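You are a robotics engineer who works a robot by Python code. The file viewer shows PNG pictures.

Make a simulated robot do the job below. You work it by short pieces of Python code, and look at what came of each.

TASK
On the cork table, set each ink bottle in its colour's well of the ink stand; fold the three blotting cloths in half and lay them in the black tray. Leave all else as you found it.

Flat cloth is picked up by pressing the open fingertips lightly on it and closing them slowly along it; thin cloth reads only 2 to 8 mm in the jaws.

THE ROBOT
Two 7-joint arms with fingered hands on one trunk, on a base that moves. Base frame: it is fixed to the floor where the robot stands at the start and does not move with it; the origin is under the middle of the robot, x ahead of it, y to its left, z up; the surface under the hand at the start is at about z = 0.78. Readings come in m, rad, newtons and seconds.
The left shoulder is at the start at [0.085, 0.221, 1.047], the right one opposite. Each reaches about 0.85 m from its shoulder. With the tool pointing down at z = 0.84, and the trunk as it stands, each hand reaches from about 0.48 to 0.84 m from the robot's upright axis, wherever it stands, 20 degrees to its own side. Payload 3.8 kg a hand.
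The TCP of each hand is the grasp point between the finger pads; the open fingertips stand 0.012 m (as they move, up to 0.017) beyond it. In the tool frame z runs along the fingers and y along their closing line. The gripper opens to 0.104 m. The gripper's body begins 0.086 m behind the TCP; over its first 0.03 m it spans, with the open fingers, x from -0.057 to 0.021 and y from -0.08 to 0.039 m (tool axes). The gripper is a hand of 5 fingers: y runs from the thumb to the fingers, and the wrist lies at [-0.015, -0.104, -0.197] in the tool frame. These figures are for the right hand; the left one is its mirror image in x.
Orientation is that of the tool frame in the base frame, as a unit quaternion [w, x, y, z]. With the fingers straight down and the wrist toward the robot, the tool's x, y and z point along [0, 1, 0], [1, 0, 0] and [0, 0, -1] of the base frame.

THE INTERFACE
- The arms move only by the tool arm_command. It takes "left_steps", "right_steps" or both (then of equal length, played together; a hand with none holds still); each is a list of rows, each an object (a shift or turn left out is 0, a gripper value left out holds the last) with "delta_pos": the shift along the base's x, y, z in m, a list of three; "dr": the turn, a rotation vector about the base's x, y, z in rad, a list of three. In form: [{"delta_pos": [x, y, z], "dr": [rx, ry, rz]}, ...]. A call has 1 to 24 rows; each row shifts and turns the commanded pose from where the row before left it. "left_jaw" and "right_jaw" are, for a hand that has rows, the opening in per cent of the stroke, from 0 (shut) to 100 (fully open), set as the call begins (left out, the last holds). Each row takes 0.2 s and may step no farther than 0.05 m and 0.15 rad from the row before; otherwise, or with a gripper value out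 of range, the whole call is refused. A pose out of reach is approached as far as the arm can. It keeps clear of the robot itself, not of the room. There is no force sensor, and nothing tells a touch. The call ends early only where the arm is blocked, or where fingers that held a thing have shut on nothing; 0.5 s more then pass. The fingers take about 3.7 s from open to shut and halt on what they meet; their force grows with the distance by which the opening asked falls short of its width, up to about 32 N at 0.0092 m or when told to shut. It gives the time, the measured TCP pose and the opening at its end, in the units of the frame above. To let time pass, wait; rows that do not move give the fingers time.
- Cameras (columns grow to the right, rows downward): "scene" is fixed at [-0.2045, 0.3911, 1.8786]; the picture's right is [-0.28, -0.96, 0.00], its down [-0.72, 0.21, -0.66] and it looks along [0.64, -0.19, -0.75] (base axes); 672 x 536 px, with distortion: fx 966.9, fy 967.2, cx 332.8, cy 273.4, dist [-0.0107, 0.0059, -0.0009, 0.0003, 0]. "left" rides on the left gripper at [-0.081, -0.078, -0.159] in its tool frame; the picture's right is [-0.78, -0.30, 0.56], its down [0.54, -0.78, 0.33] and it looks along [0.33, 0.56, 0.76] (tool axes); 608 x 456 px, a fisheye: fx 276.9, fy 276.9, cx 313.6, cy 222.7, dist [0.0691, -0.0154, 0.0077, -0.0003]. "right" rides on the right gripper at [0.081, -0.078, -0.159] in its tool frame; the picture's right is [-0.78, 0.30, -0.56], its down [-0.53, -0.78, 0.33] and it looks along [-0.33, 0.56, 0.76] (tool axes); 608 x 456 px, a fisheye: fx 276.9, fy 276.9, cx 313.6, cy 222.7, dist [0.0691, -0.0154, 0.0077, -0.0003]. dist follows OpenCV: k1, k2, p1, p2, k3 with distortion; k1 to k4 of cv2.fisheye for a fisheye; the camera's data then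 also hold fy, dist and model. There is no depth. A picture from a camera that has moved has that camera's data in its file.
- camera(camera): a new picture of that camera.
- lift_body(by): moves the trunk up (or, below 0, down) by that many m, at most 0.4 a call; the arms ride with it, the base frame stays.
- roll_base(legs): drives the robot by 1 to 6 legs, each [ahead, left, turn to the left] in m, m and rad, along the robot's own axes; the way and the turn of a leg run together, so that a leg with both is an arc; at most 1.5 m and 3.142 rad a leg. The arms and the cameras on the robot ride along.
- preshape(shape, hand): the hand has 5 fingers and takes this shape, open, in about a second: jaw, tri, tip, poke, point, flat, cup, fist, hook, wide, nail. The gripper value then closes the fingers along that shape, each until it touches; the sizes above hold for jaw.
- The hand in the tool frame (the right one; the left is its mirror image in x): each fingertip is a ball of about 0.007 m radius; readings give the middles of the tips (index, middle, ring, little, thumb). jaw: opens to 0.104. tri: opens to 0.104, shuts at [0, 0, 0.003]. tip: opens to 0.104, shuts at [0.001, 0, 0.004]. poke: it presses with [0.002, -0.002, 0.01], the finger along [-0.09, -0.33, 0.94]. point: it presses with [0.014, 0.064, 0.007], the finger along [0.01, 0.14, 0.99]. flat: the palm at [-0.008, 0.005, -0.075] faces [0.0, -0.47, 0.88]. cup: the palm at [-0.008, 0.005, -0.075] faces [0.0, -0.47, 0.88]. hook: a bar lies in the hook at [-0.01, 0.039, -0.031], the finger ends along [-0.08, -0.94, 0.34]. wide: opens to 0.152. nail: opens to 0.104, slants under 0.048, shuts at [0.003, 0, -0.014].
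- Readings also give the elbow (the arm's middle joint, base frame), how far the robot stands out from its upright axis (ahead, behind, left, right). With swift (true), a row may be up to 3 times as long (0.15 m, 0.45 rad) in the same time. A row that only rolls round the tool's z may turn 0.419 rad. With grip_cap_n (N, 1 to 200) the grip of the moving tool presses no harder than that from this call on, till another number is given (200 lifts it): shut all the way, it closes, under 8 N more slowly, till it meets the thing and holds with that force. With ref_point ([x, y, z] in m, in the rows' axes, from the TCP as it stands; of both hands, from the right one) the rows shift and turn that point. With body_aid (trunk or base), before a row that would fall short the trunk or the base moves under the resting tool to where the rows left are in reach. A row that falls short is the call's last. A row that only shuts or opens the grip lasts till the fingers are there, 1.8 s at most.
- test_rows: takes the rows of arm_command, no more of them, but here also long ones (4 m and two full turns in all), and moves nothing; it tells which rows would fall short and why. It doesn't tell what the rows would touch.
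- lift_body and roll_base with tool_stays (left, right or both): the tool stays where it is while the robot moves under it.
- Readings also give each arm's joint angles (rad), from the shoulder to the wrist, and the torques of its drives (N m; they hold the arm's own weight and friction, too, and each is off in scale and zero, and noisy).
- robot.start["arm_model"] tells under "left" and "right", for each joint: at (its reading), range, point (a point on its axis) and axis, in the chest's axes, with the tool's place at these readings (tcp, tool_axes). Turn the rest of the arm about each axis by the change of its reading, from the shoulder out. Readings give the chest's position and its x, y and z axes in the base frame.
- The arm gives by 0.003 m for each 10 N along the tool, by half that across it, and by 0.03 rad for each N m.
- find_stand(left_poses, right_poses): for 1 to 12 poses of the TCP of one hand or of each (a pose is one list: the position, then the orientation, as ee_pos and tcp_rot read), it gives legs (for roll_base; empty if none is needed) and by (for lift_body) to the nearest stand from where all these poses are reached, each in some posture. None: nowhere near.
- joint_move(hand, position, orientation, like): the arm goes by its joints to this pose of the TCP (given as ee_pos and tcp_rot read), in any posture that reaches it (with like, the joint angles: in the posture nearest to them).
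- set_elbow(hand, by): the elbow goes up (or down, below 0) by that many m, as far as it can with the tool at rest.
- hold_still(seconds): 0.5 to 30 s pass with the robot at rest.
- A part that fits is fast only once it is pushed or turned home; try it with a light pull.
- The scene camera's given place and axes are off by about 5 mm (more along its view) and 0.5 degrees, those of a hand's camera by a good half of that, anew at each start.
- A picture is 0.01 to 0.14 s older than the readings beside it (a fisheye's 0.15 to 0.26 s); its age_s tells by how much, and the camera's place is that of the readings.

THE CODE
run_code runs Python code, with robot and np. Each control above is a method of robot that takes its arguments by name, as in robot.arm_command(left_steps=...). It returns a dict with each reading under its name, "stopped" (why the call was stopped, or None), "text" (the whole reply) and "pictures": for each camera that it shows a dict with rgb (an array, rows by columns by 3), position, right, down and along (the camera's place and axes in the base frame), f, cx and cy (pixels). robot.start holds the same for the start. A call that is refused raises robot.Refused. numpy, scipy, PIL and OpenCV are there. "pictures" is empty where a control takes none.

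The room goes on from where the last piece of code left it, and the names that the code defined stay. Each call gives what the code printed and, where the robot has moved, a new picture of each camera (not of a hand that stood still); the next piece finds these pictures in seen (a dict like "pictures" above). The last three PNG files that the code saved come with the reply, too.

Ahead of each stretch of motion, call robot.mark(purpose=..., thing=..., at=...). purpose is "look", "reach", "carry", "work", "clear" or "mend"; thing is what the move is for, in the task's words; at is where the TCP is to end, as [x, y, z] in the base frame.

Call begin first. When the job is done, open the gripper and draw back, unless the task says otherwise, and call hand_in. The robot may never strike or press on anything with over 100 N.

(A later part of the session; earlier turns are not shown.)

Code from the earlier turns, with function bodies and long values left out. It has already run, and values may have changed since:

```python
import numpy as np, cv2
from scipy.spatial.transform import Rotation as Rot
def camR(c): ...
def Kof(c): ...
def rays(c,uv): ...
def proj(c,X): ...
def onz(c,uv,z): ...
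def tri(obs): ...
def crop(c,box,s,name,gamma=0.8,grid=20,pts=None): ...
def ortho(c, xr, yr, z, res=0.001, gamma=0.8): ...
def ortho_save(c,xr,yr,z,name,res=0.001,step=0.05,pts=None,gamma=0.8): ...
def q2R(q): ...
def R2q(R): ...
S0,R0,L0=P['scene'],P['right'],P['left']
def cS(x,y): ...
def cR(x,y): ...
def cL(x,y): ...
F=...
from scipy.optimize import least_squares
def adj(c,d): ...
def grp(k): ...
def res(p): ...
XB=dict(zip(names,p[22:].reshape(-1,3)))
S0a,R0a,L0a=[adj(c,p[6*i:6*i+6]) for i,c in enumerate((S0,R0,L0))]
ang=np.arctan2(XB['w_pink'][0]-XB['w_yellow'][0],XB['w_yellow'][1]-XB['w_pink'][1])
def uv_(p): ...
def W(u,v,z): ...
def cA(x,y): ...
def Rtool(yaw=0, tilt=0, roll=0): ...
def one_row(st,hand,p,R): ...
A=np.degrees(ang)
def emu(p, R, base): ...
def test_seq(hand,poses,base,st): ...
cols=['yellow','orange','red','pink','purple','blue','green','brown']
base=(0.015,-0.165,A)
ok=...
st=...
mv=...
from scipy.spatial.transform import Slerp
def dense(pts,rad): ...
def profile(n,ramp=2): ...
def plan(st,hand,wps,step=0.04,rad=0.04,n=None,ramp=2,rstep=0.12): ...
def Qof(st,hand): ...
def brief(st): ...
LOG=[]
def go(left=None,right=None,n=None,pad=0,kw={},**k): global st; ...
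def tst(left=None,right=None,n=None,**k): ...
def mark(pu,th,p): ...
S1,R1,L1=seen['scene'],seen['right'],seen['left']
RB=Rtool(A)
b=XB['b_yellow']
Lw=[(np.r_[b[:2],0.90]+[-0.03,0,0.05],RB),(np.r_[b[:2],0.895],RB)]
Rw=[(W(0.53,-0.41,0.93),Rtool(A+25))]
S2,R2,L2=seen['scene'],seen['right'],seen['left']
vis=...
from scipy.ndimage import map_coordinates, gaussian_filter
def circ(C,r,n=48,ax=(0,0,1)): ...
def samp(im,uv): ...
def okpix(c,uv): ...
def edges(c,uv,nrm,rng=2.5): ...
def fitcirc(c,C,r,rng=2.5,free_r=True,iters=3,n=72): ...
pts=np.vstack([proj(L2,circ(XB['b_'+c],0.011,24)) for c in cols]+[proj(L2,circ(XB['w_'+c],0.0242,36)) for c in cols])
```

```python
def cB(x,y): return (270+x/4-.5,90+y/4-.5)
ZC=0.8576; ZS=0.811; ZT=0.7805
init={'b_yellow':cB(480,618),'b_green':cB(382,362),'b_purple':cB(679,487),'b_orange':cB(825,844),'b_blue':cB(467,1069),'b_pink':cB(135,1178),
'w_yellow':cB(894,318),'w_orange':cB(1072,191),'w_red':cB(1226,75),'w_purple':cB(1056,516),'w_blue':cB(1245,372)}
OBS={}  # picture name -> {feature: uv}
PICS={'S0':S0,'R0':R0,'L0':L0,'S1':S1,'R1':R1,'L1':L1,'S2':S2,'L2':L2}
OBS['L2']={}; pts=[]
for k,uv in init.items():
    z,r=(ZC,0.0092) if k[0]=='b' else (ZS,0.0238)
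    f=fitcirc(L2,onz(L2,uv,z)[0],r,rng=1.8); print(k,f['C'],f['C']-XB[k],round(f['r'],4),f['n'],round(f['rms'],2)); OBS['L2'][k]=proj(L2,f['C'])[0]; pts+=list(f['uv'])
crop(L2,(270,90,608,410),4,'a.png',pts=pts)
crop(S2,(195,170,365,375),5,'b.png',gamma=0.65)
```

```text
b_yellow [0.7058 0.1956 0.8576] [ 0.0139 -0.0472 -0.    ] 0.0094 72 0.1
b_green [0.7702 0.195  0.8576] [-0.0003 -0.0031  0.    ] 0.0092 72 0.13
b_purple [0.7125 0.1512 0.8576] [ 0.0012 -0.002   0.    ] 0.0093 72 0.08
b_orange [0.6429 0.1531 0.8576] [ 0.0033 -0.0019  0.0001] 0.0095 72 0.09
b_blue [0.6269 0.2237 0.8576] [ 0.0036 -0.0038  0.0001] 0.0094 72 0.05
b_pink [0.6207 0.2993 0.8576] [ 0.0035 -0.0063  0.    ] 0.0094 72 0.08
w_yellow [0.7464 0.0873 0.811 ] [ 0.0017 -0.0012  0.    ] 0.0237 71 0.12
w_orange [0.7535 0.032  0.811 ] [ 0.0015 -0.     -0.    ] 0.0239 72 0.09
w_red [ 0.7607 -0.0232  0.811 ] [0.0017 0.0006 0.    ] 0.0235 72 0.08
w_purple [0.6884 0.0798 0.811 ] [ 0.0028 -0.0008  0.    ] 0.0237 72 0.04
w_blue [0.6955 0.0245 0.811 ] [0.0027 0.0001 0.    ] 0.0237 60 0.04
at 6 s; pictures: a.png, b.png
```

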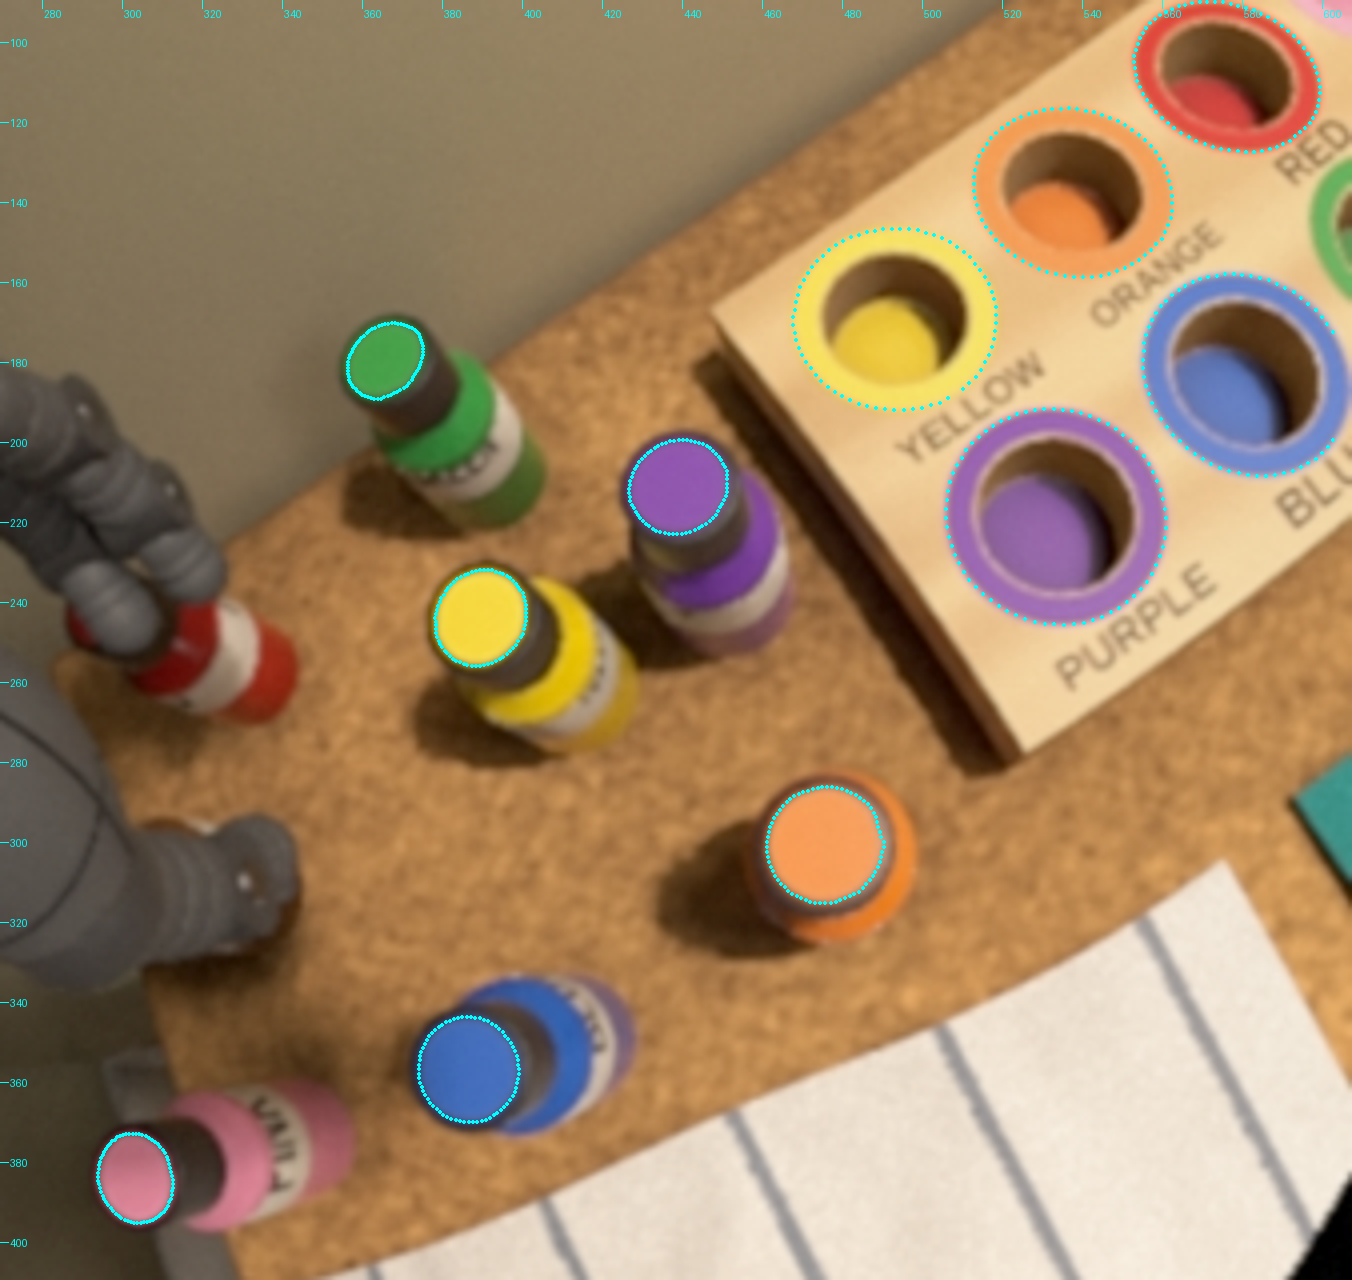

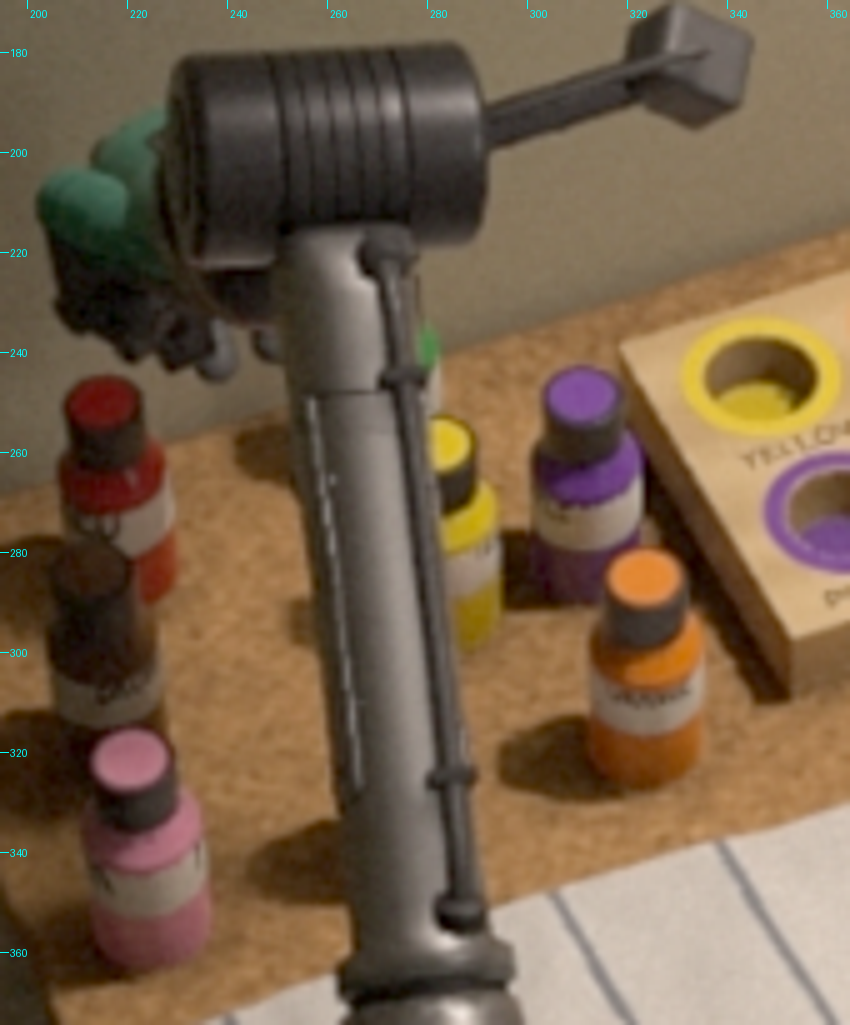

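```python
def measure(name,c,guess,keys,ref=None,rng=2.5,verbose=False,minn=40):
    OBS.setdefault(name,{}); PICS[name]=c; g=c if ref is None else ref
    for k in keys:
        r=0.0094 if k[0]=='b' else 0.0238
        uv=proj(g,guess[k])
        if not okpix(c,uv)[0]: continue
        f=fitcirc(g,guess[k],r,rng=rng)
        good=f is not None and f['n']>=minn and abs(f['r']-r)<0.0012
        if verbose and f is not None: print(name,k,f['C']-guess[k],round(f['r'],4),f['n'],round(f['rms'],2),good)
        if good: OBS[name][k]=proj(g,f['C'])[0]
keys=['b_'+c for c in cols]+['w_'+c for c in cols]
def withrgb(c,src): o=dict(c); o['rgb']=src['rgb']; return o
measure('S0',S0,XB,keys,S0a,rng=1.5); measure('R0',R0,XB,keys,R0a,rng=1.5); measure('L0',L0,XB,keys,L0a,rng=1.5)
def like(c,c0,c0a):  # carry a camera's correction over to another picture of it
    Rm=camR(c0).T@camR(c0a); tm=camR(c0).T@(c0a['position']-c0['position']); R=camR(c)@Rm
    o=dict(c); o['position']=c['position']+camR(c)@tm; o['right'],o['down'],o['along']=R.T; return o
measure('R1',R1,XB,keys,like(R1,R0,R0a),rng=2.5); measure('L1',L1,XB,keys,like(L1,L0,L0a),rng=2.5)
OBS['L2']['b_yellow2']=OBS['L2'].pop('b_yellow')
for n in OBS: print(n,len(OBS[n]),list(OBS[n]))
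for i,n in enumerate(('S0','R0','L0')):
    for k in ('tab_bl','white_br','st1','st2','st3','st4'): OBS[n][k]=np.array(F[k][i])
ba = r'''
def mount(c,m):
    R=camR(c); R2=R@Rot.from_rotvec(m[3:]).as_matrix(); o=dict(c); o['position']=c['position']+R@m[:3]; o['right'],o['down'],o['along']=R2.T; return o
def wellpos(sp,k):
    i=cols.index(k[2:]); x,y,z,a,pu,pv=sp
    u=np.array([np.cos(a),np.sin(a),0]); v=np.array([-np.sin(a),np.cos(a),0])
    return np.array([x,y,z])+u*pu*(0.5-i//4)+v*pv*(1.5-i%4)
def BA(pics,sigT=0.002,sigR=0.004):
    free=sorted({k for n in pics for k in OBS[n] if k[:2]!='w_'}); hp=[n for n in pics if n[0]!='S']
    X0=np.array([XB[k] for k in free])
    def unpack(p):
        dS,mL,mR,sp,zc,zt=p[:6],p[6:12],p[12:18],p[18:24],p[24],p[25]
        e=p[26:26+6*len(hp)].reshape(-1,6); X=dict(zip(free,p[26+6*len(hp):].reshape(-1,3)))
        cams={n:(adj(PICS[n],dS) if n[0]=='S' else adj(mount(PICS[n],mL if n[0]=='L' else mR),e[hp.index(n)])) for n in pics}
        for c in cols: X['w_'+c]=wellpos(sp,'w_'+c)
        return dS,mL,mR,sp,zc,zt,e,X,cams
    def res(p):
        dS,mL,mR,sp,zc,zt,e,X,cams=unpack(p); r=[]
        for n in pics:
            ks=list(OBS[n]); sg=np.array([0.15 if k[1]=='_' else 0.6 for k in ks])[:,None]
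            r.append(((proj(cams[n],[X[k] for k in ks])-np.array([OBS[n][k] for k in ks]))/sg).ravel())
        for k in free: r.append([(X[k][2]-zc)/0.0001] if k[:2]=='b_' else [(X[k][2]-zt)/0.0002] if k=='tab_bl' else [(X[k][2]-zt-0.002)/0.002])
        r+=[dS[:3]/0.005,dS[3:]/0.006,mL[:3]/0.002,mL[3:]/0.004,mR[:3]/0.002,mR[3:]/0.004,(e[:,:3]/sigT).ravel(),(e[:,3:]/sigR).ravel()]
        return np.concatenate(r)
    p0=np.r_[np.zeros(18),0.726,0.0004,0.811,ang,0.0597,0.0565,0.8576,0.7805,np.zeros(6*len(hp)),X0.ravel()]
    s=least_squares(res,p0,x_scale=0.001,loss='soft_l1',f_scale=2.0); o=dict(zip('dS mL mR sp zc zt e X cams'.split(),unpack(s.x))); o['hp']=hp; o['cost']=s.cost; o['m']=len(s.fun)-len(s.x); return o
'''
open('ba.py','w').write(ba); exec(ba)
XB['b_yellow2']=np.array([0.7058,0.1956,0.8576])
B=BA(['S0','R0','L0','R1','L1','L2'])
for k in('cost','m','dS','mL','mR','sp','zc','zt','hp','e'): print(k,B[k])
for k,v in B['X'].items(): print(k,v)
```

```text
L2 11 ['b_green', 'b_purple', 'b_orange', 'b_blue', 'b_pink', 'w_yellow', 'w_orange', 'w_red', 'w_purple', 'w_blue', 'b_yellow2']
S0 16 ['b_yellow', 'b_orange', 'b_red', 'b_pink', 'b_purple', 'b_blue', 'b_green', 'b_brown', 'w_yellow', 'w_orange', 'w_red', 'w_pink', 'w_purple', 'w_blue', 'w_green', 'w_brown']
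R0 14 ['b_yellow', 'b_orange', 'b_red', 'b_purple', 'b_blue', 'b_green', 'w_yellow', 'w_orange', 'w_red', 'w_pink', 'w_purple', 'w_blue', 'w_green', 'w_brown']
L0 11 ['b_yellow', 'b_orange', 'b_pink', 'b_purple', 'b_blue', 'b_green', 'w_red', 'w_purple', 'w_blue', 'w_green', 'w_brown']
R1 13 ['b_yellow', 'b_orange', 'b_red', 'b_purple', 'b_green', 'w_yellow', 'w_orange', 'w_red', 'w_pink', 'w_purple', 'w_blue', 'w_green', 'w_brown']
L1 11 ['b_yellow', 'b_orange', 'b_red', 'b_pink', 'b_purple', 'b_blue', 'w_red', 'w_purple', 'w_blue', 'w_green', 'w_brown']
cost 54.09197106770932
m 150
dS [-0.006   0.0013 -0.0028 -0.0003 -0.0029 -0.004 ]
mL [-0.0003 -0.0003 -0.004   0.0019  0.0004  0.0006]
mR [-0.0009 -0.0014  0.0033 -0.004  -0.0008 -0.0024]
sp [ 0.7287 -0.0026  0.8105  0.1281  0.0599  0.0568]
zc 0.8568448622061013
zt 0.7799181083481492
hp ['R0', 'L0', 'R1', 'L1', 'L2']
e [[ 0.0007  0.0001 -0.0012 -0.0005  0.0013 -0.0002]
 [-0.0009 -0.0012 -0.     -0.0016 -0.0011 -0.002 ]
 [ 0.0014  0.0006 -0.0009 -0.0016  0.0026  0.0002]
 [ 0.0002 -0.0001  0.0008 -0.0034  0.0011 -0.0022]
 [-0.0006  0.0003  0.0018  0.0049 -0.0009  0.0025]]
b_blue [0.625  0.2256 0.857 ]
b_brown [0.6879 0.3009 0.8568]
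b_green [0.773  0.1963 0.8568]
b_orange [0.6415 0.1529 0.8567]
b_pink [0.6186 0.3042 0.8568]
b_purple [0.7132 0.1509 0.8569]
b_red [0.7499 0.2844 0.8569]
b_yellow [0.6938 0.2408 0.8568]
b_yellow2 [0.7065 0.1968 0.8568]
st1 [0.6046 0.0937 0.7827]
st2 [0.6005 0.1435 0.7836]
st3 [0.5979 0.1934 0.7825]
st4 [0.5895 0.2424 0.7823]
tab_bl [0.7851 0.3591 0.7799]
white_br [0.6077 0.0707 0.7819]
w_yellow [0.7475 0.0858 0.8105]
w_orange [0.7548 0.0294 0.8105]
w_red [ 0.762  -0.027   0.8105]
w_pink [ 0.7693 -0.0833  0.8105]
w_purple [0.6881 0.0781 0.8105]
w_blue [0.6953 0.0217 0.8105]
w_green [ 0.7026 -0.0346  0.8105]
w_brown [ 0.7098 -0.091   0.8105]
at 6 s; pictures: none, as the robot has not moved
```

```python
def to_told(B,n,X):
    c=B['cams'][n]; m=mount(PICS[n],B['mL'] if n[0]=='L' else B['mR'])
    return m['position']+((np.array(X)-c['position'])@camR(c))@camR(m).T
for k in B['X']:
    if k[1]=='_': print(k,to_told(B,'L2',B['X'][k]))
def tips(st,h): return np.array(st[h+'_ee_pos'])+np.array(st[h+'_fingertips'])@Qof(st,h).T
m=mount(L2,B['mL']); pts=[]
for t in tips(st,'left')[[0,1,4]]:
    pts+=list(proj(m,circ(t,0.007,20,t-m['position'])))
crop(L2,(200,150,380,360),6,'a.png',pts=pts,gamma=0.6)
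f=fitcirc(B['cams']['L2'],B['X']['w_purple'],0.017,rng=1.2); print('hole',f['r'],f['n'])
f=fitcirc(B['cams']['L2'],B['X']['w_yellow'],0.017,rng=1.2); print('hole',f['r'],f['n'])
c=B['cams']['L2']; pts=[]
for k in('b_yellow2','b_blue','b_pink','b_green','b_orange'):
    x=B['X'][k]
    pts+=list(proj(c,circ(x,0.011,24)))+list(proj(c,circ(x-[0,0,0.018],0.011,24)))+list(proj(c,circ([x[0],x[1],B['zt']],0.016,36)))+list(proj(c,circ([x[0],x[1],B['zt']+0.05],0.016,36)))
for k in('w_yellow','w_purple','w_blue'):
    pts+=list(proj(c,circ(B['X'][k]-[0,0,0.022],0.0175,36)))+list(proj(c,circ(B['X'][k],0.0175,36)))
crop(L2,(280,140,608,410),5,'b.png',pts=pts,gamma=0.7)
```

```text
b_blue [0.6256 0.2243 0.8548]
b_brown [0.6887 0.2994 0.8542]
b_green [0.7735 0.1946 0.8546]
b_orange [0.6419 0.1515 0.8549]
b_pink [0.6193 0.3029 0.8543]
b_purple [0.7135 0.1494 0.855 ]
b_red [0.7506 0.2827 0.8543]
b_yellow [0.6944 0.2393 0.8545]
b_yellow2 [0.707  0.1953 0.8547]
w_yellow [0.7477 0.0839 0.8089]
w_orange [0.7548 0.0275 0.8091]
w_red [ 0.7619 -0.0289  0.8094]
w_pink [ 0.769  -0.0852  0.8097]
w_purple [0.6882 0.0764 0.809 ]
w_blue [0.6953 0.02   0.8092]
w_green [ 0.7024 -0.0364  0.8095]
w_brown [ 0.7095 -0.0927  0.8098]
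hole 0.016926469863788415 72
hole 0.017509859890296 72
at 6 s; pictures: a.png, b.png
```

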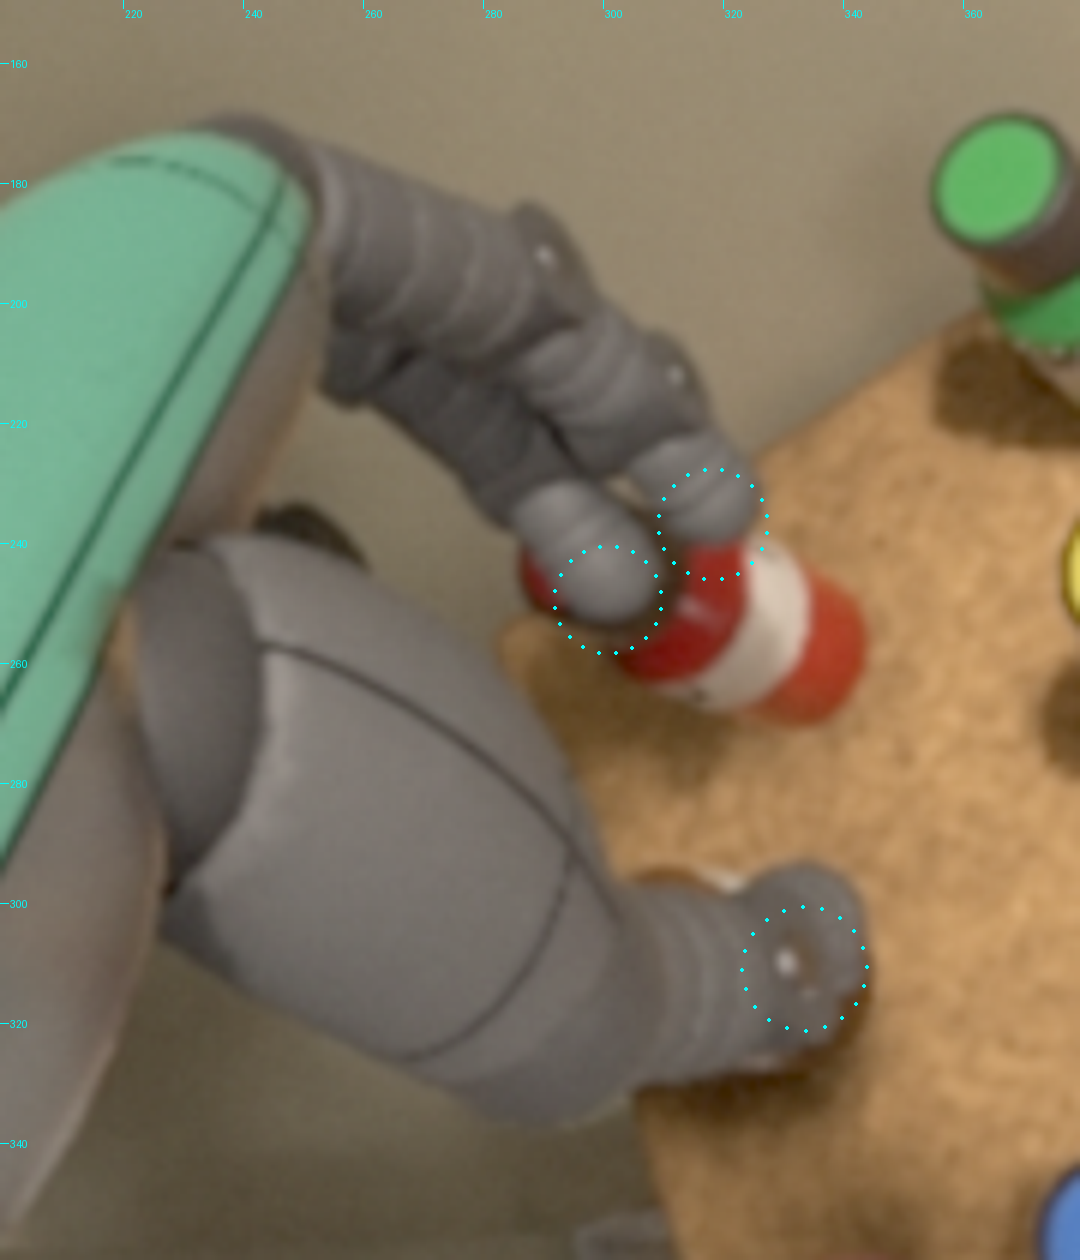

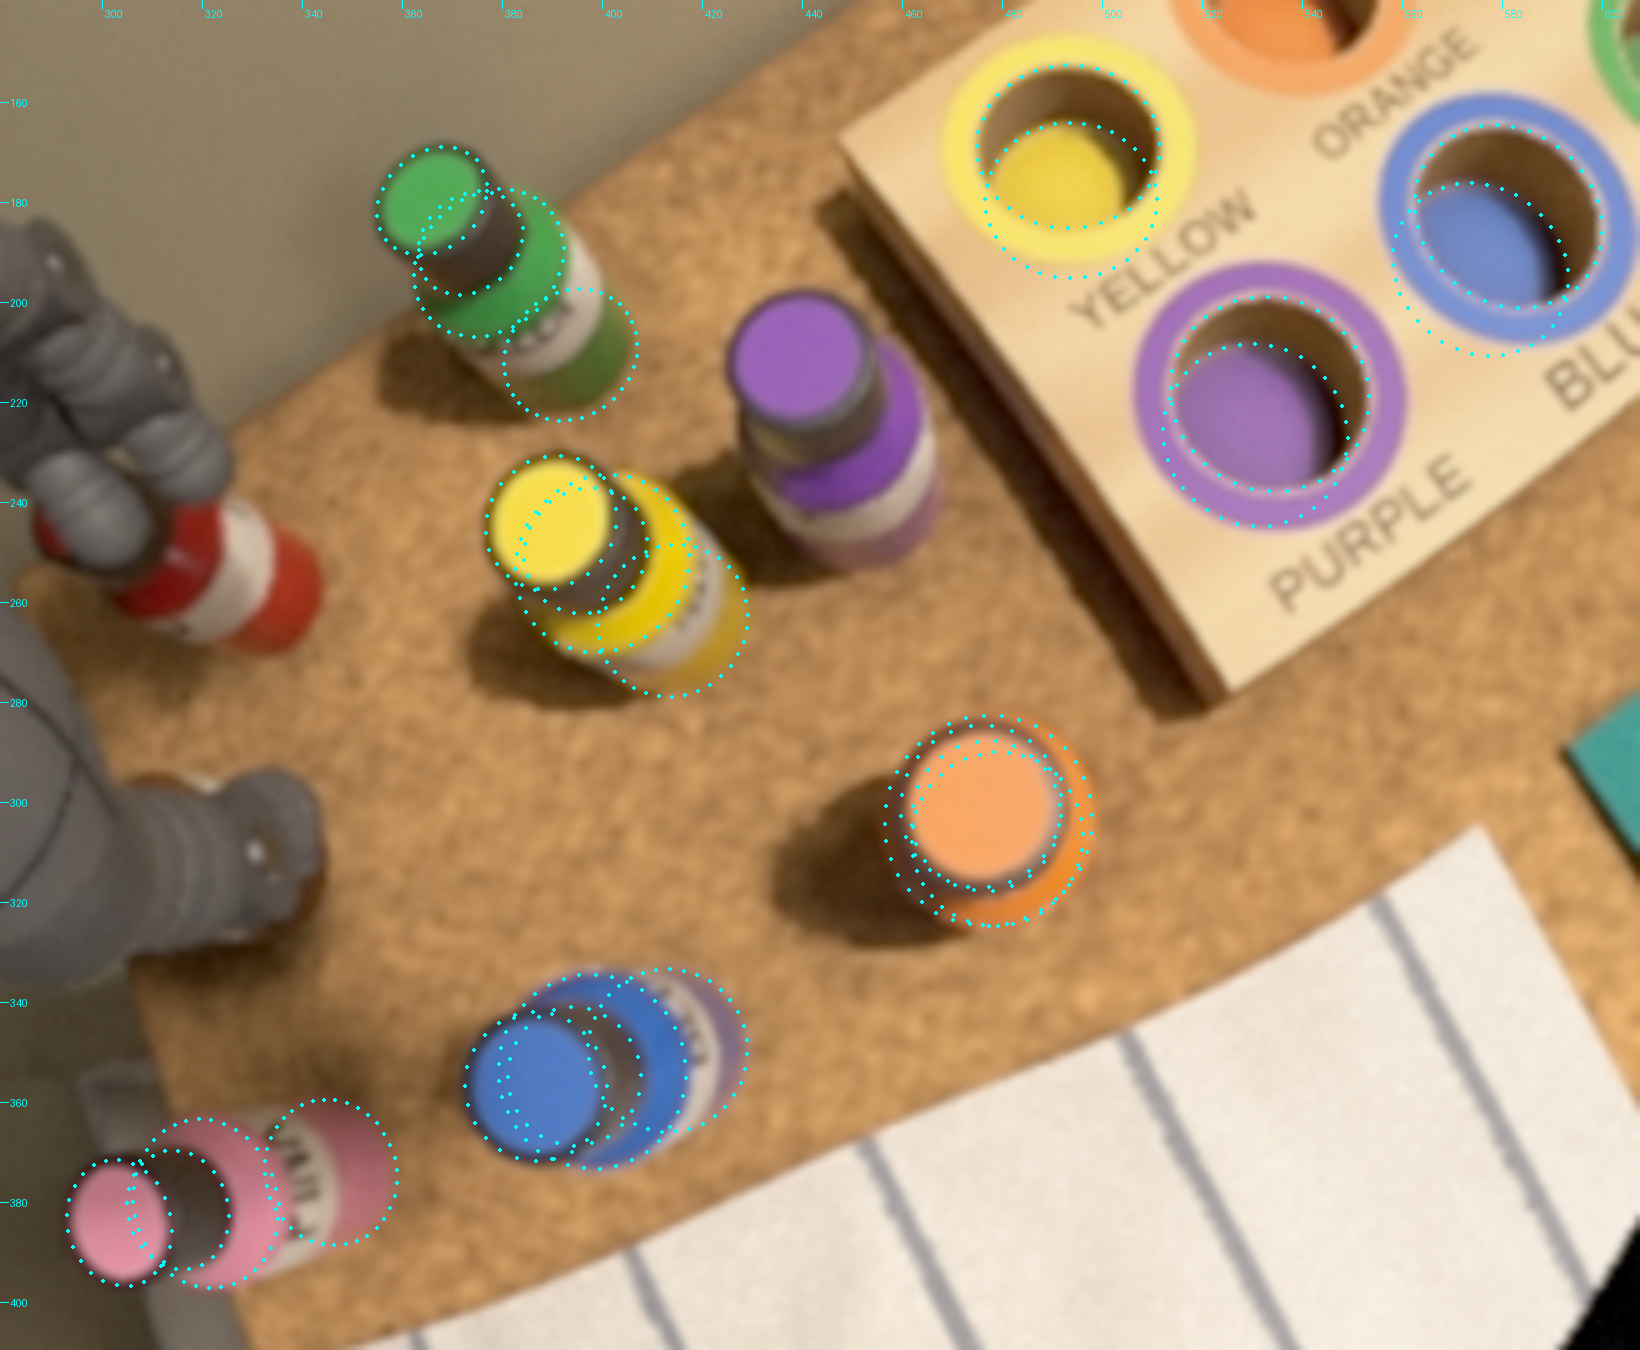

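```python
def tipov(c,s,h,m,name,box):
    cm=mount(c,m); pts=[]
    for t in tips(s,h): pts+=list(proj(cm,circ(t,0.007,20,t-cm['position'])))
    crop(c,box,7,name,pts=pts,gamma=0.5)
tipov(L0,robot.start,'left',np.zeros(6),'a.png',(230,160,380,380))
tipov(R0,robot.start,'right',np.zeros(6),'b.png',(255,160,405,380))
```

```text
at 6 s; pictures: a.png, b.png
```

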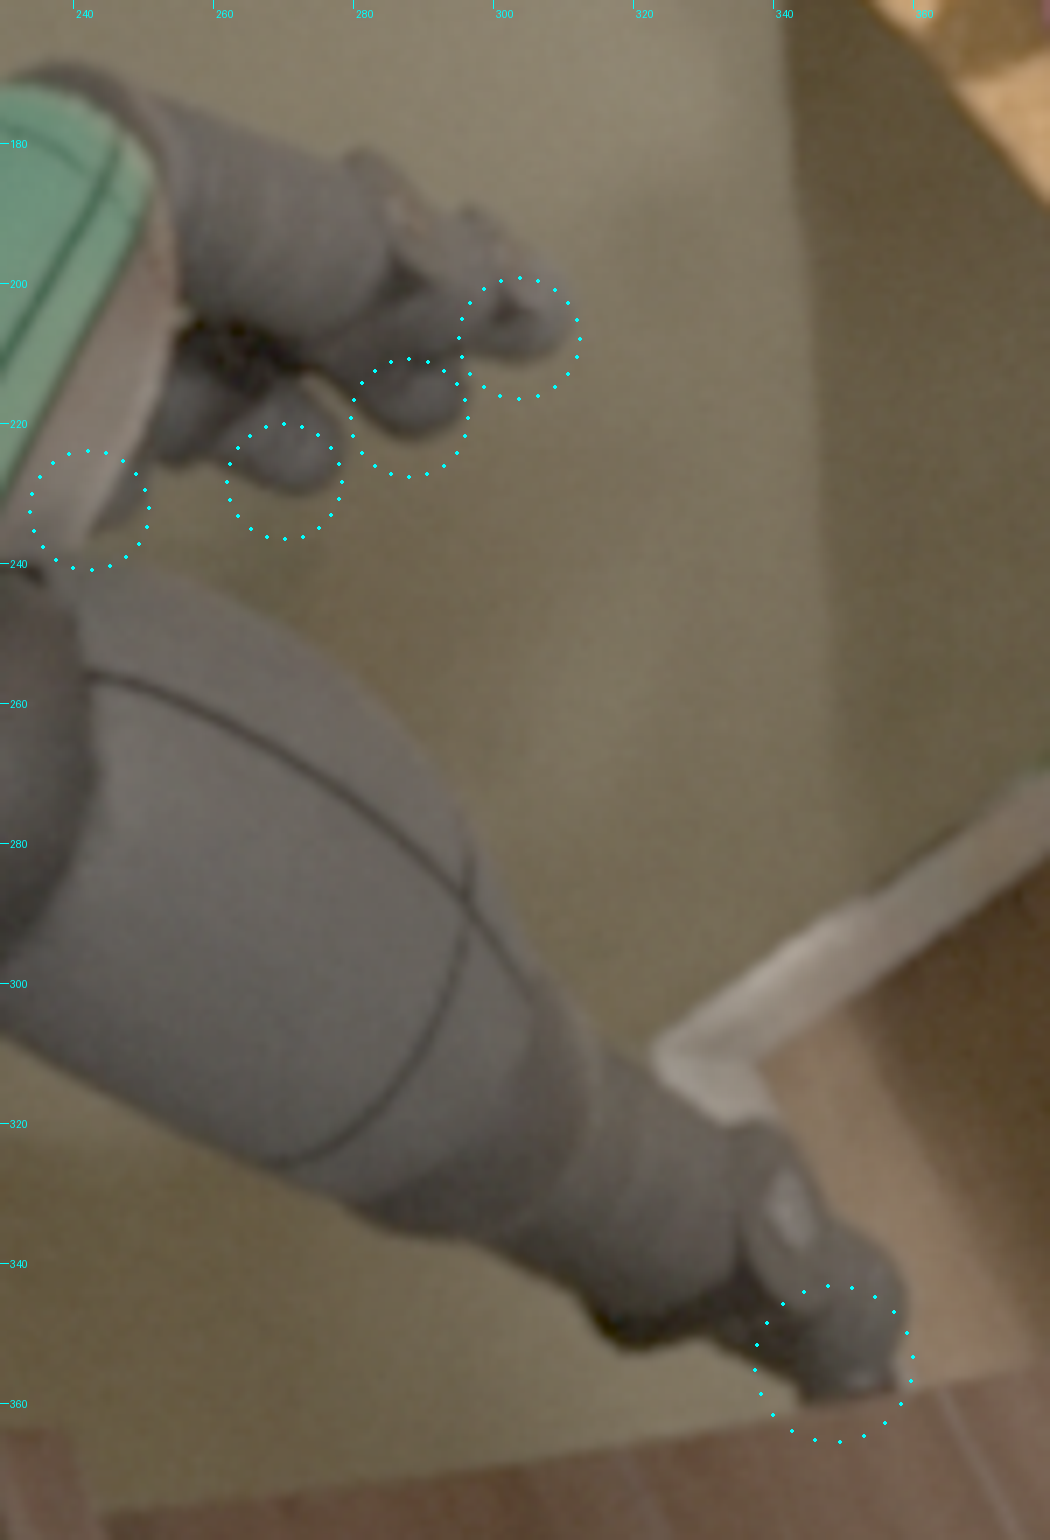

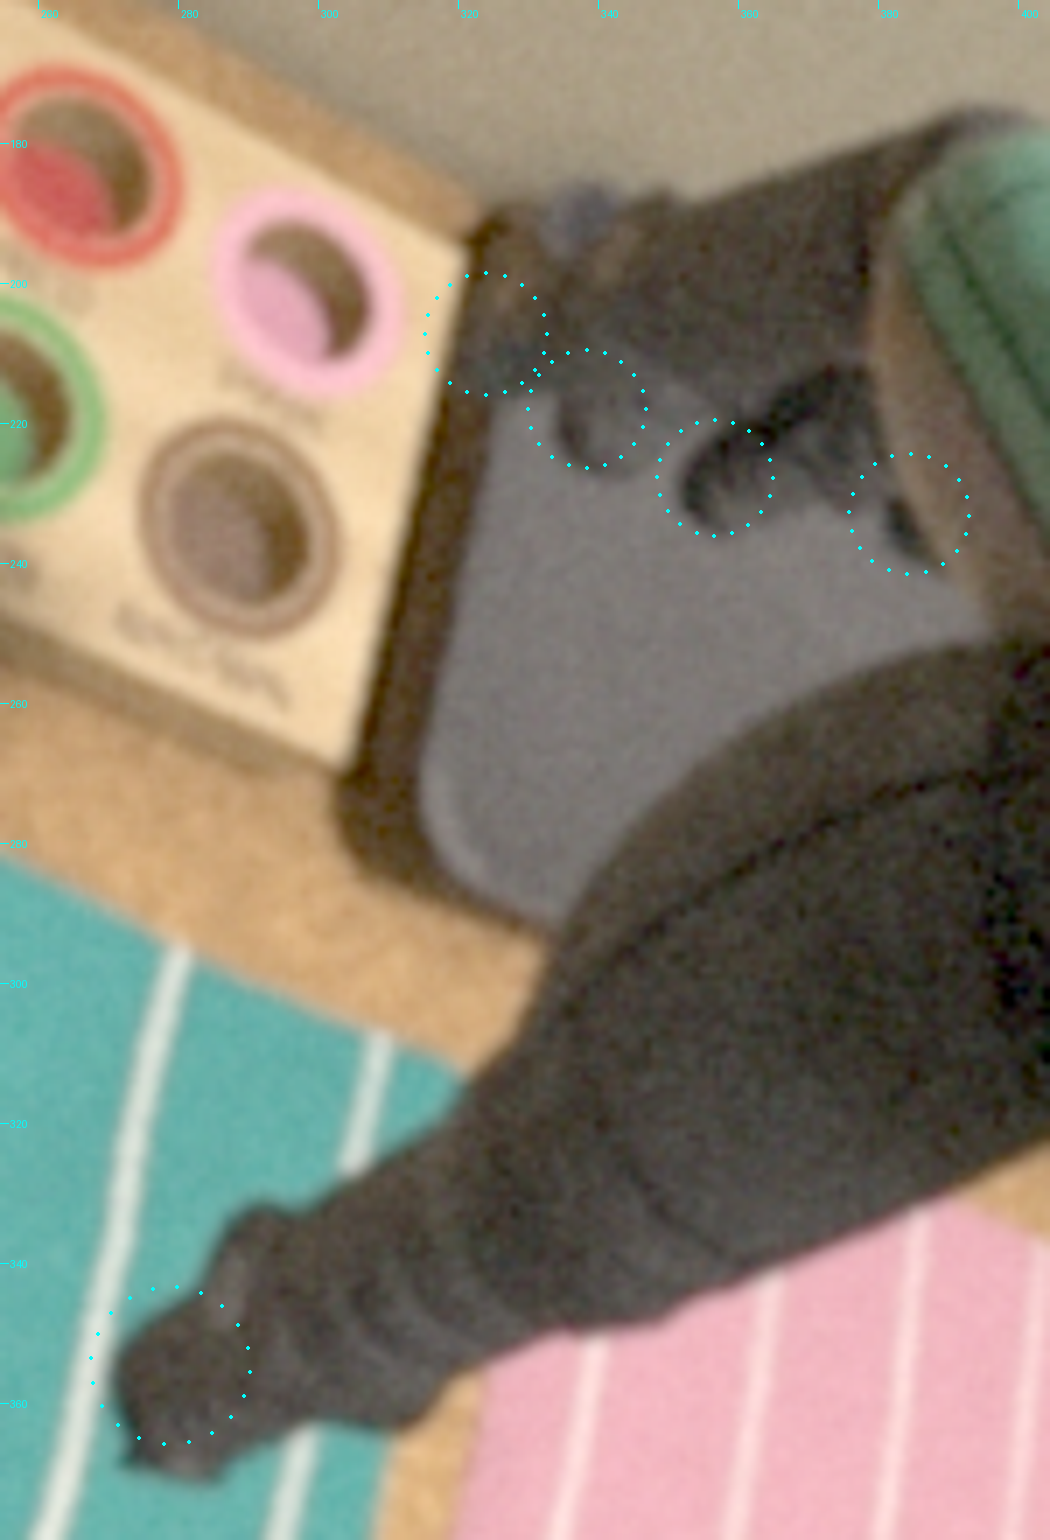

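```python
st2=st
tl0=tips(robot.start,'left'); tr0=tips(robot.start,'right'); tl2=tips(st2,'left')
TIP=[('L',L0,tl0[0],(303.1,203.8)),('L',L0,tl0[1],(288.4,214.9)),('L',L0,tl0[2],(270.6,223.1)),('L',L0,tl0[4],(349.0,348.3)),
     ('L',L2,tl2[0],(317.5,231.5)),('L',L2,tl2[1],(300.8,245.0)),('L',L2,tl2[4],(334.2,303.0)),
     ('R',R0,tr0[1],(341.4,220.6)),('R',R0,tr0[2],(358.8,228.8)),('R',R0,tr0[4],(280.9,359.3))]
ba=ba.replace("        return np.concatenate(r)","        for h,c,x,uv in TIP: r.append((proj(mount(c,mL if h=='L' else mR),x)[0]-uv)/1.0)\n        return np.concatenate(r)").replace('mL[:3]/0.002','mL[:3]/0.003').replace('mR[:3]/0.002','mR[:3]/0.003')
exec(ba)
B=BA(['S0','R0','L0','R1','L1','L2'])
for k in('cost','m','dS','mL','mR','sp','zc','zt','hp','e'): print(k,B[k])
for h,c,x,uv in TIP: print(h,proj(mount(c,B['m'+h]),x)[0]-uv)
for k in B['X']:
    if k[1]=='_': print(k,B['X'][k],to_told(B,'L2',B['X'][k]))
```

```text
cost 61.22182548321665
m 170
dS [-0.0088  0.0027 -0.0026 -0.0007 -0.0025 -0.0025]
mL [-0.0003  0.0035 -0.0032  0.0001  0.0009  0.0001]
mR [-0.0018 -0.002   0.0037 -0.0032 -0.0007 -0.0036]
sp [ 0.7277 -0.001   0.8084  0.1299  0.06    0.057 ]
zc 0.8548342961334989
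zt 0.7778100601685097
hp ['R0', 'L0', 'R1', 'L1', 'L2']
e [[-0.0008  0.0005 -0.0018 -0.0002  0.0024  0.0003]
 [-0.0004 -0.0017  0.0004 -0.0018 -0.0023 -0.0018]
 [ 0.0003  0.0008 -0.0016 -0.0013  0.0039  0.0008]
 [ 0.0011 -0.0004  0.0013 -0.0035 -0.0002 -0.002 ]
 [ 0.0009  0.0002  0.0021  0.0048 -0.0019  0.0029]]
L [0.8569 0.0116]
L [0.0446 0.265 ]
L [0.2195 1.1507]
L [-0.5569 -1.2151]
L [ 0.7156 -0.0389]
L [-0.1489 -0.8379]
L [-0.6595  2.4695]
R [-0.2821 -1.0244]
R [0.7787 0.7249]
R [ 0.015  -0.0648]
b_blue [0.6235 0.2276 0.8549] [0.6224 0.2264 0.8524]
b_brown [0.6864 0.303  0.8548] [0.6855 0.3017 0.8519]
b_green [0.7718 0.1984 0.8548] [0.7706 0.1968 0.8522]
b_orange [0.6402 0.1547 0.8547] [0.6389 0.1535 0.8526]
b_pink [0.6169 0.3062 0.8548] [0.616  0.3051 0.8519]
b_purple [0.7119 0.1529 0.8549] [0.7106 0.1514 0.8526]
b_red [0.7485 0.2866 0.8548] [0.7476 0.2851 0.8518]
b_yellow [0.6924 0.2429 0.8548] [0.6913 0.2415 0.8521]
b_yellow2 [0.7052 0.1989 0.8548] [0.704  0.1974 0.8523]
w_yellow [0.7464 0.0876 0.8084] [0.7448 0.0859 0.8063]
w_orange [0.7538 0.0312 0.8084] [0.7521 0.0294 0.8066]
w_red [ 0.7612 -0.0253  0.8084] [ 0.7593 -0.0271  0.8069]
w_pink [ 0.7686 -0.0818  0.8084] [ 0.7665 -0.0836  0.8071]
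w_purple [0.6869 0.0799 0.8084] [0.6853 0.0782 0.8065]
w_blue [0.6943 0.0234 0.8084] [0.6925 0.0218 0.8067]
w_green [ 0.7017 -0.0331  0.8084] [ 0.6997 -0.0347  0.807 ]
w_brown [ 0.709  -0.0896  0.8084] [ 0.7069 -0.0912  0.8073]
at 6 s; pictures: none, as the robot has not moved
```

```python
mL=B['mL']; mR=B['mR']; dS=B['dS']; XW=dict(B['X']); SP=B['sp']
b=to_told(B,'L2',B['X']['b_yellow2']); g=np.r_[b[:2],b[2]-0.005]
mark('reach','yellow ink bottle',g)
go([(g+[0,0,0.045],RB),(g,RB)],step=0.022,rad=0.03); brief(st)
L3=st['pictures'].get('left'); print(st['pictures'].keys(), L3['age_s'])
crop(L3,(250,150,608,420),4,'a.png',gamma=0.7)
```

```text
t 7.6 stopped None
left xyz [0.7039 0.1978 0.8473] uvz [0.7234 0.1063 0.8473] w 0.0411 zaxis [ 0.0045 -0.0039 -1.    ] j [1.243, 0.597, -0.571, 1.347, 0.682, -1.381, 0.332]
right xyz [ 0.5778 -0.3387  0.9297] uvz [ 0.5298 -0.4097  0.9297] w 0.1036 zaxis [ 0.0037  0.0025 -1.    ] j [1.395, 1.295, -0.838, 2.105, 1.415, -1.276, 0.333]
Traceback (most recent call last):
  File "code16", line 6, in <module>
    L3=st['pictures'].get('left'); print(st['pictures'].keys(), L3['age_s'])
                                                                ~~^^^^^^^^^
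TypeError: 'NoneType' object is not subscriptable
at 8 s; pictures: scene, left
```

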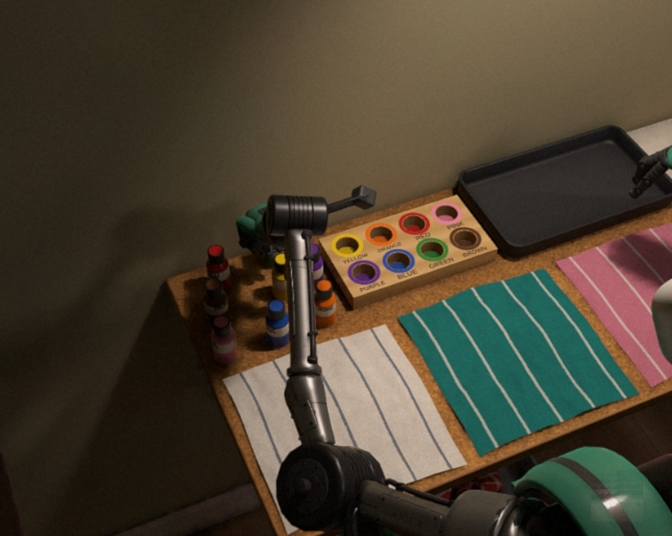

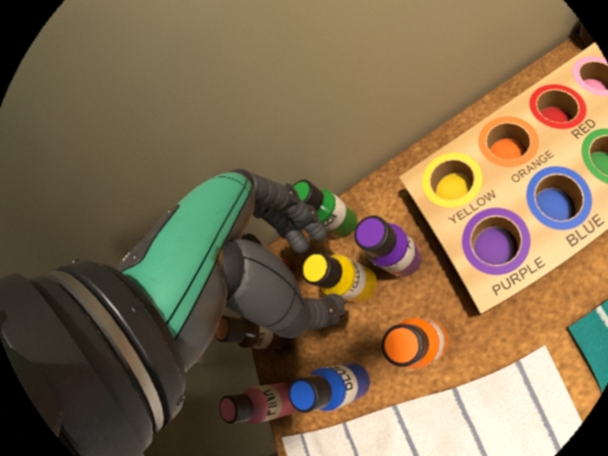

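```python
loc = r'''
def pic(cam='left'):
    r=robot.camera(camera=cam); return r['pictures'][cam]
PRES=set(['b_'+c for c in cols if c!='yellow']+['b_yellow2']+['w_'+c for c in cols])
ELAST={'L':np.zeros(6),'R':np.zeros(6)}
def locate(c,name,keys=None,verbose=False):
    h=name[0]; m=mount(c,mL if h=='L' else mR); e=ELAST[h].copy(); keys=sorted(PRES) if keys is None else keys
    for it,rng in enumerate((4,2.5,1.5)):
        g=adj(m,e); ob={}; wt={}
        for k in keys:
            r=0.0094 if k[0]=='b' else 0.024
            if not okpix(c,proj(g,XW[k]))[0]: continue
            f=fitcirc(g,XW[k],r,rng=rng,free_r=False)
            if f is not None and f['n']>=34: ob[k]=proj(g,f['C'])[0]; wt[k]=0.15*(72/f['n'])**2
        ks=list(ob); Uo=np.array([ob[k] for k in ks]); Xo=np.array([XW[k] for k in ks]); sg=np.array([wt[k] for k in ks])[:,None]
        s=least_squares(lambda e:np.r_[((proj(adj(m,e),Xo)-Uo)/sg).ravel(),e[:3]/0.003,e[3:]/0.006],e,x_scale=0.001,loss='cauchy',f_scale=3); e=s.x
    g=adj(m,e); rr=np.linalg.norm(proj(g,Xo)-Uo,axis=1); ELAST[h]=e
    PICS[name]=c; OBS[name]={k:ob[k] for k,x in zip(ks,rr) if x<0.8 and wt[k]<0.25}
    print(name,'e',e,'n',len(ks),'res',{k:round(float(x),2) for k,x in zip(ks,rr) if x>0.5 or verbose},'missing',[k for k in keys if k not in ob and okpix(c,proj(g,XW[k]))[0]])
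    told=lambda X: m['position']+((np.array(X)-g['position'])@camR(g))@camR(m).T
    world=lambda X: g['position']+((np.array(X)-m['position'])@camR(m))@camR(g).T
    return dict(g=g,m=m,told=told,world=world,e=e)
def intool(st,h,X): return (np.array(X)-np.array(st[h+'_ee_pos']))@Qof(st,h)
'''
open('loc.py','w').write(loc); exec(loc)
ELAST['L']=B['e'][-1].copy()
L3=seen['left']; K3=locate(L3,'L3',verbose=True)
print('cap top in tool',intool(st,'left',K3['told'](XW['b_yellow2'])))
print('well told',K3['told'](XW['w_yellow']))
crop(L3,(250,150,450,350),6,'a.png',gamma=0.7)
```

```text
L3 e [ 0.0015 -0.0006  0.0028  0.006  -0.0026  0.0018] n 13 res {'b_blue': 0.18, 'b_brown': 0.47, 'b_green': 0.34, 'b_orange': 0.27, 'b_pink': 0.32, 'b_purple': 0.15, 'b_yellow2': 0.75, 'w_blue': 0.15, 'w_orange': 0.35, 'w_pink': 0.38, 'w_purple': 0.06, 'w_red': 0.19, 'w_yellow': 0.37} missing ['b_red']
cap top in tool [ 0.0006 -0.0004 -0.004 ]
well told [0.7444 0.0868 0.8054]
at 8 s; pictures: a.png
```

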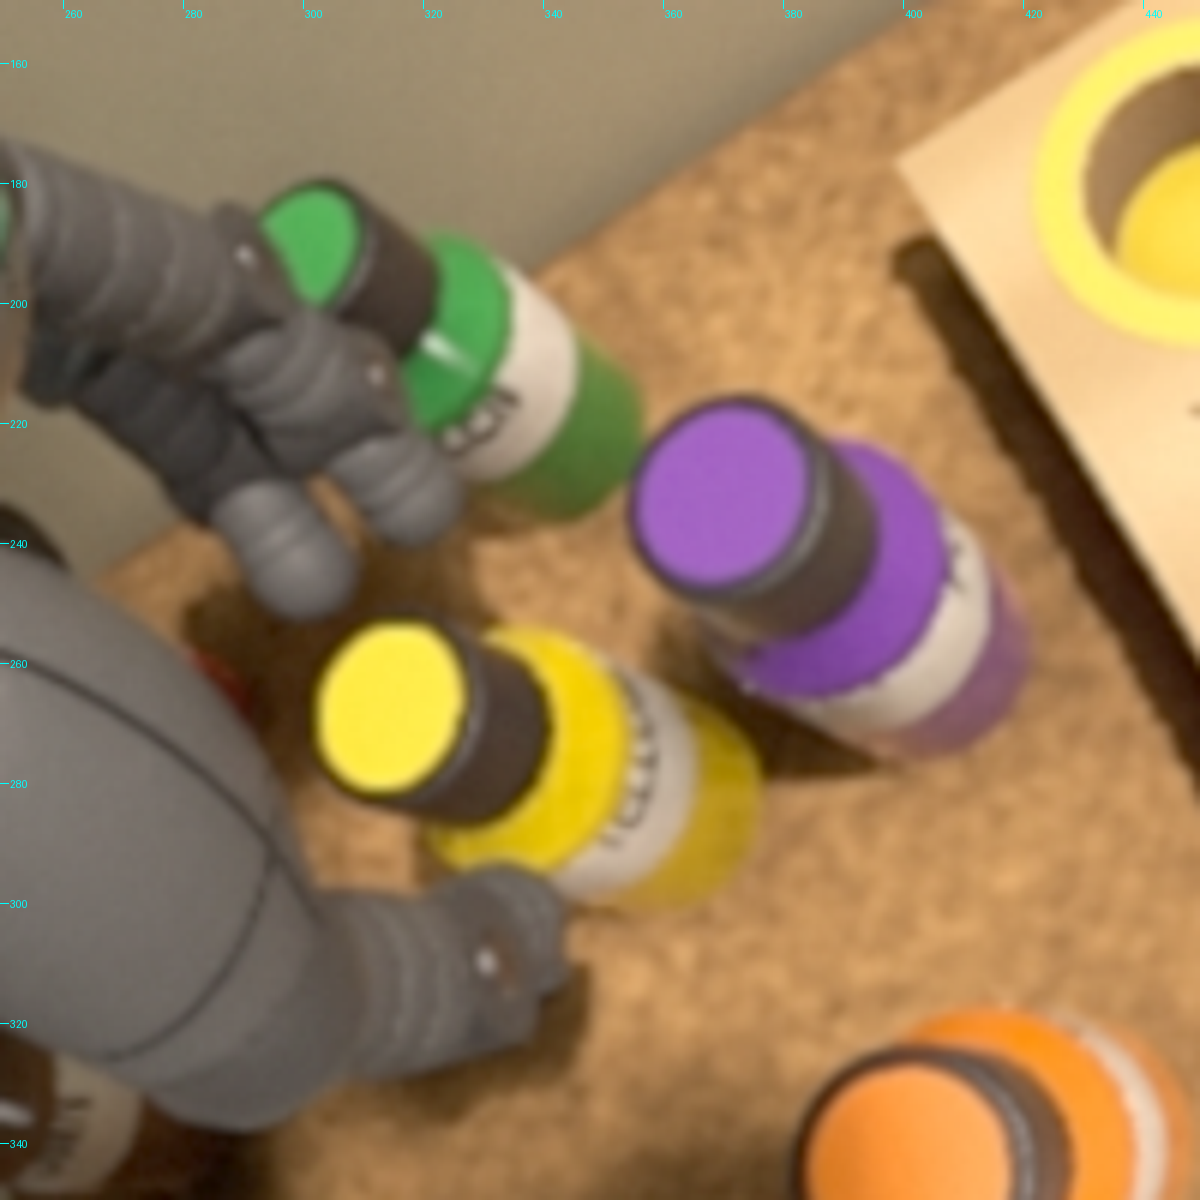

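```python
def grip(left=None,right=None,cap=None,rows=1):
    global st
    a={}
    if left is not None: a['left_steps']=[{'delta_pos':[0,0,0]}]*rows; a['left_jaw']=left
    if right is not None: a['right_steps']=[{'delta_pos':[0,0,0]}]*rows; a['right_jaw']=right
    if cap is not None: a['grip_cap_n']=cap
    st=robot.arm_command(**a); LOG.append(st); return st
grip(left=0,cap=10); brief(st); print(st['left_fingertips'])
L4=pic(); K4=locate(L4,'L4',verbose=True)
crop(L4,(250,150,450,350),6,'a.png',gamma=0.7)
```

```text
t 9.5 stopped None
left xyz [0.7038 0.198  0.8473] uvz [0.7233 0.1065 0.8473] w 0.017 zaxis [ 0.003  -0.0026 -1.    ] j [1.243, 0.599, -0.569, 1.347, 0.682, -1.381, 0.332]
right xyz [ 0.5779 -0.3386  0.9297] uvz [ 0.5299 -0.4097  0.9297] w 0.1036 zaxis [ 0.0037  0.0025 -1.    ] j [1.395, 1.295, -0.838, 2.105, 1.415, -1.276, 0.333]
[[-0.0093, 0.0141, 0.0035], [0.009, 0.0129, 0.0035], [0.0245, -0.0072, -0.0605], [0.0367, -0.0075, -0.0653], [0.0002, -0.0183, 0.0031]]
L4 e [ 0.0012 -0.0003  0.0027  0.0053 -0.001   0.0021] n 13 res {'b_blue': 0.32, 'b_brown': 0.37, 'b_green': 0.13, 'b_orange': 0.59, 'b_pink': 0.33, 'b_purple': 0.23, 'b_yellow2': 1.11, 'w_blue': 0.15, 'w_orange': 0.49, 'w_pink': 0.39, 'w_purple': 0.04, 'w_red': 0.18, 'w_yellow': 0.22} missing ['b_red']
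at 9 s; pictures: scene, left, a.png
```

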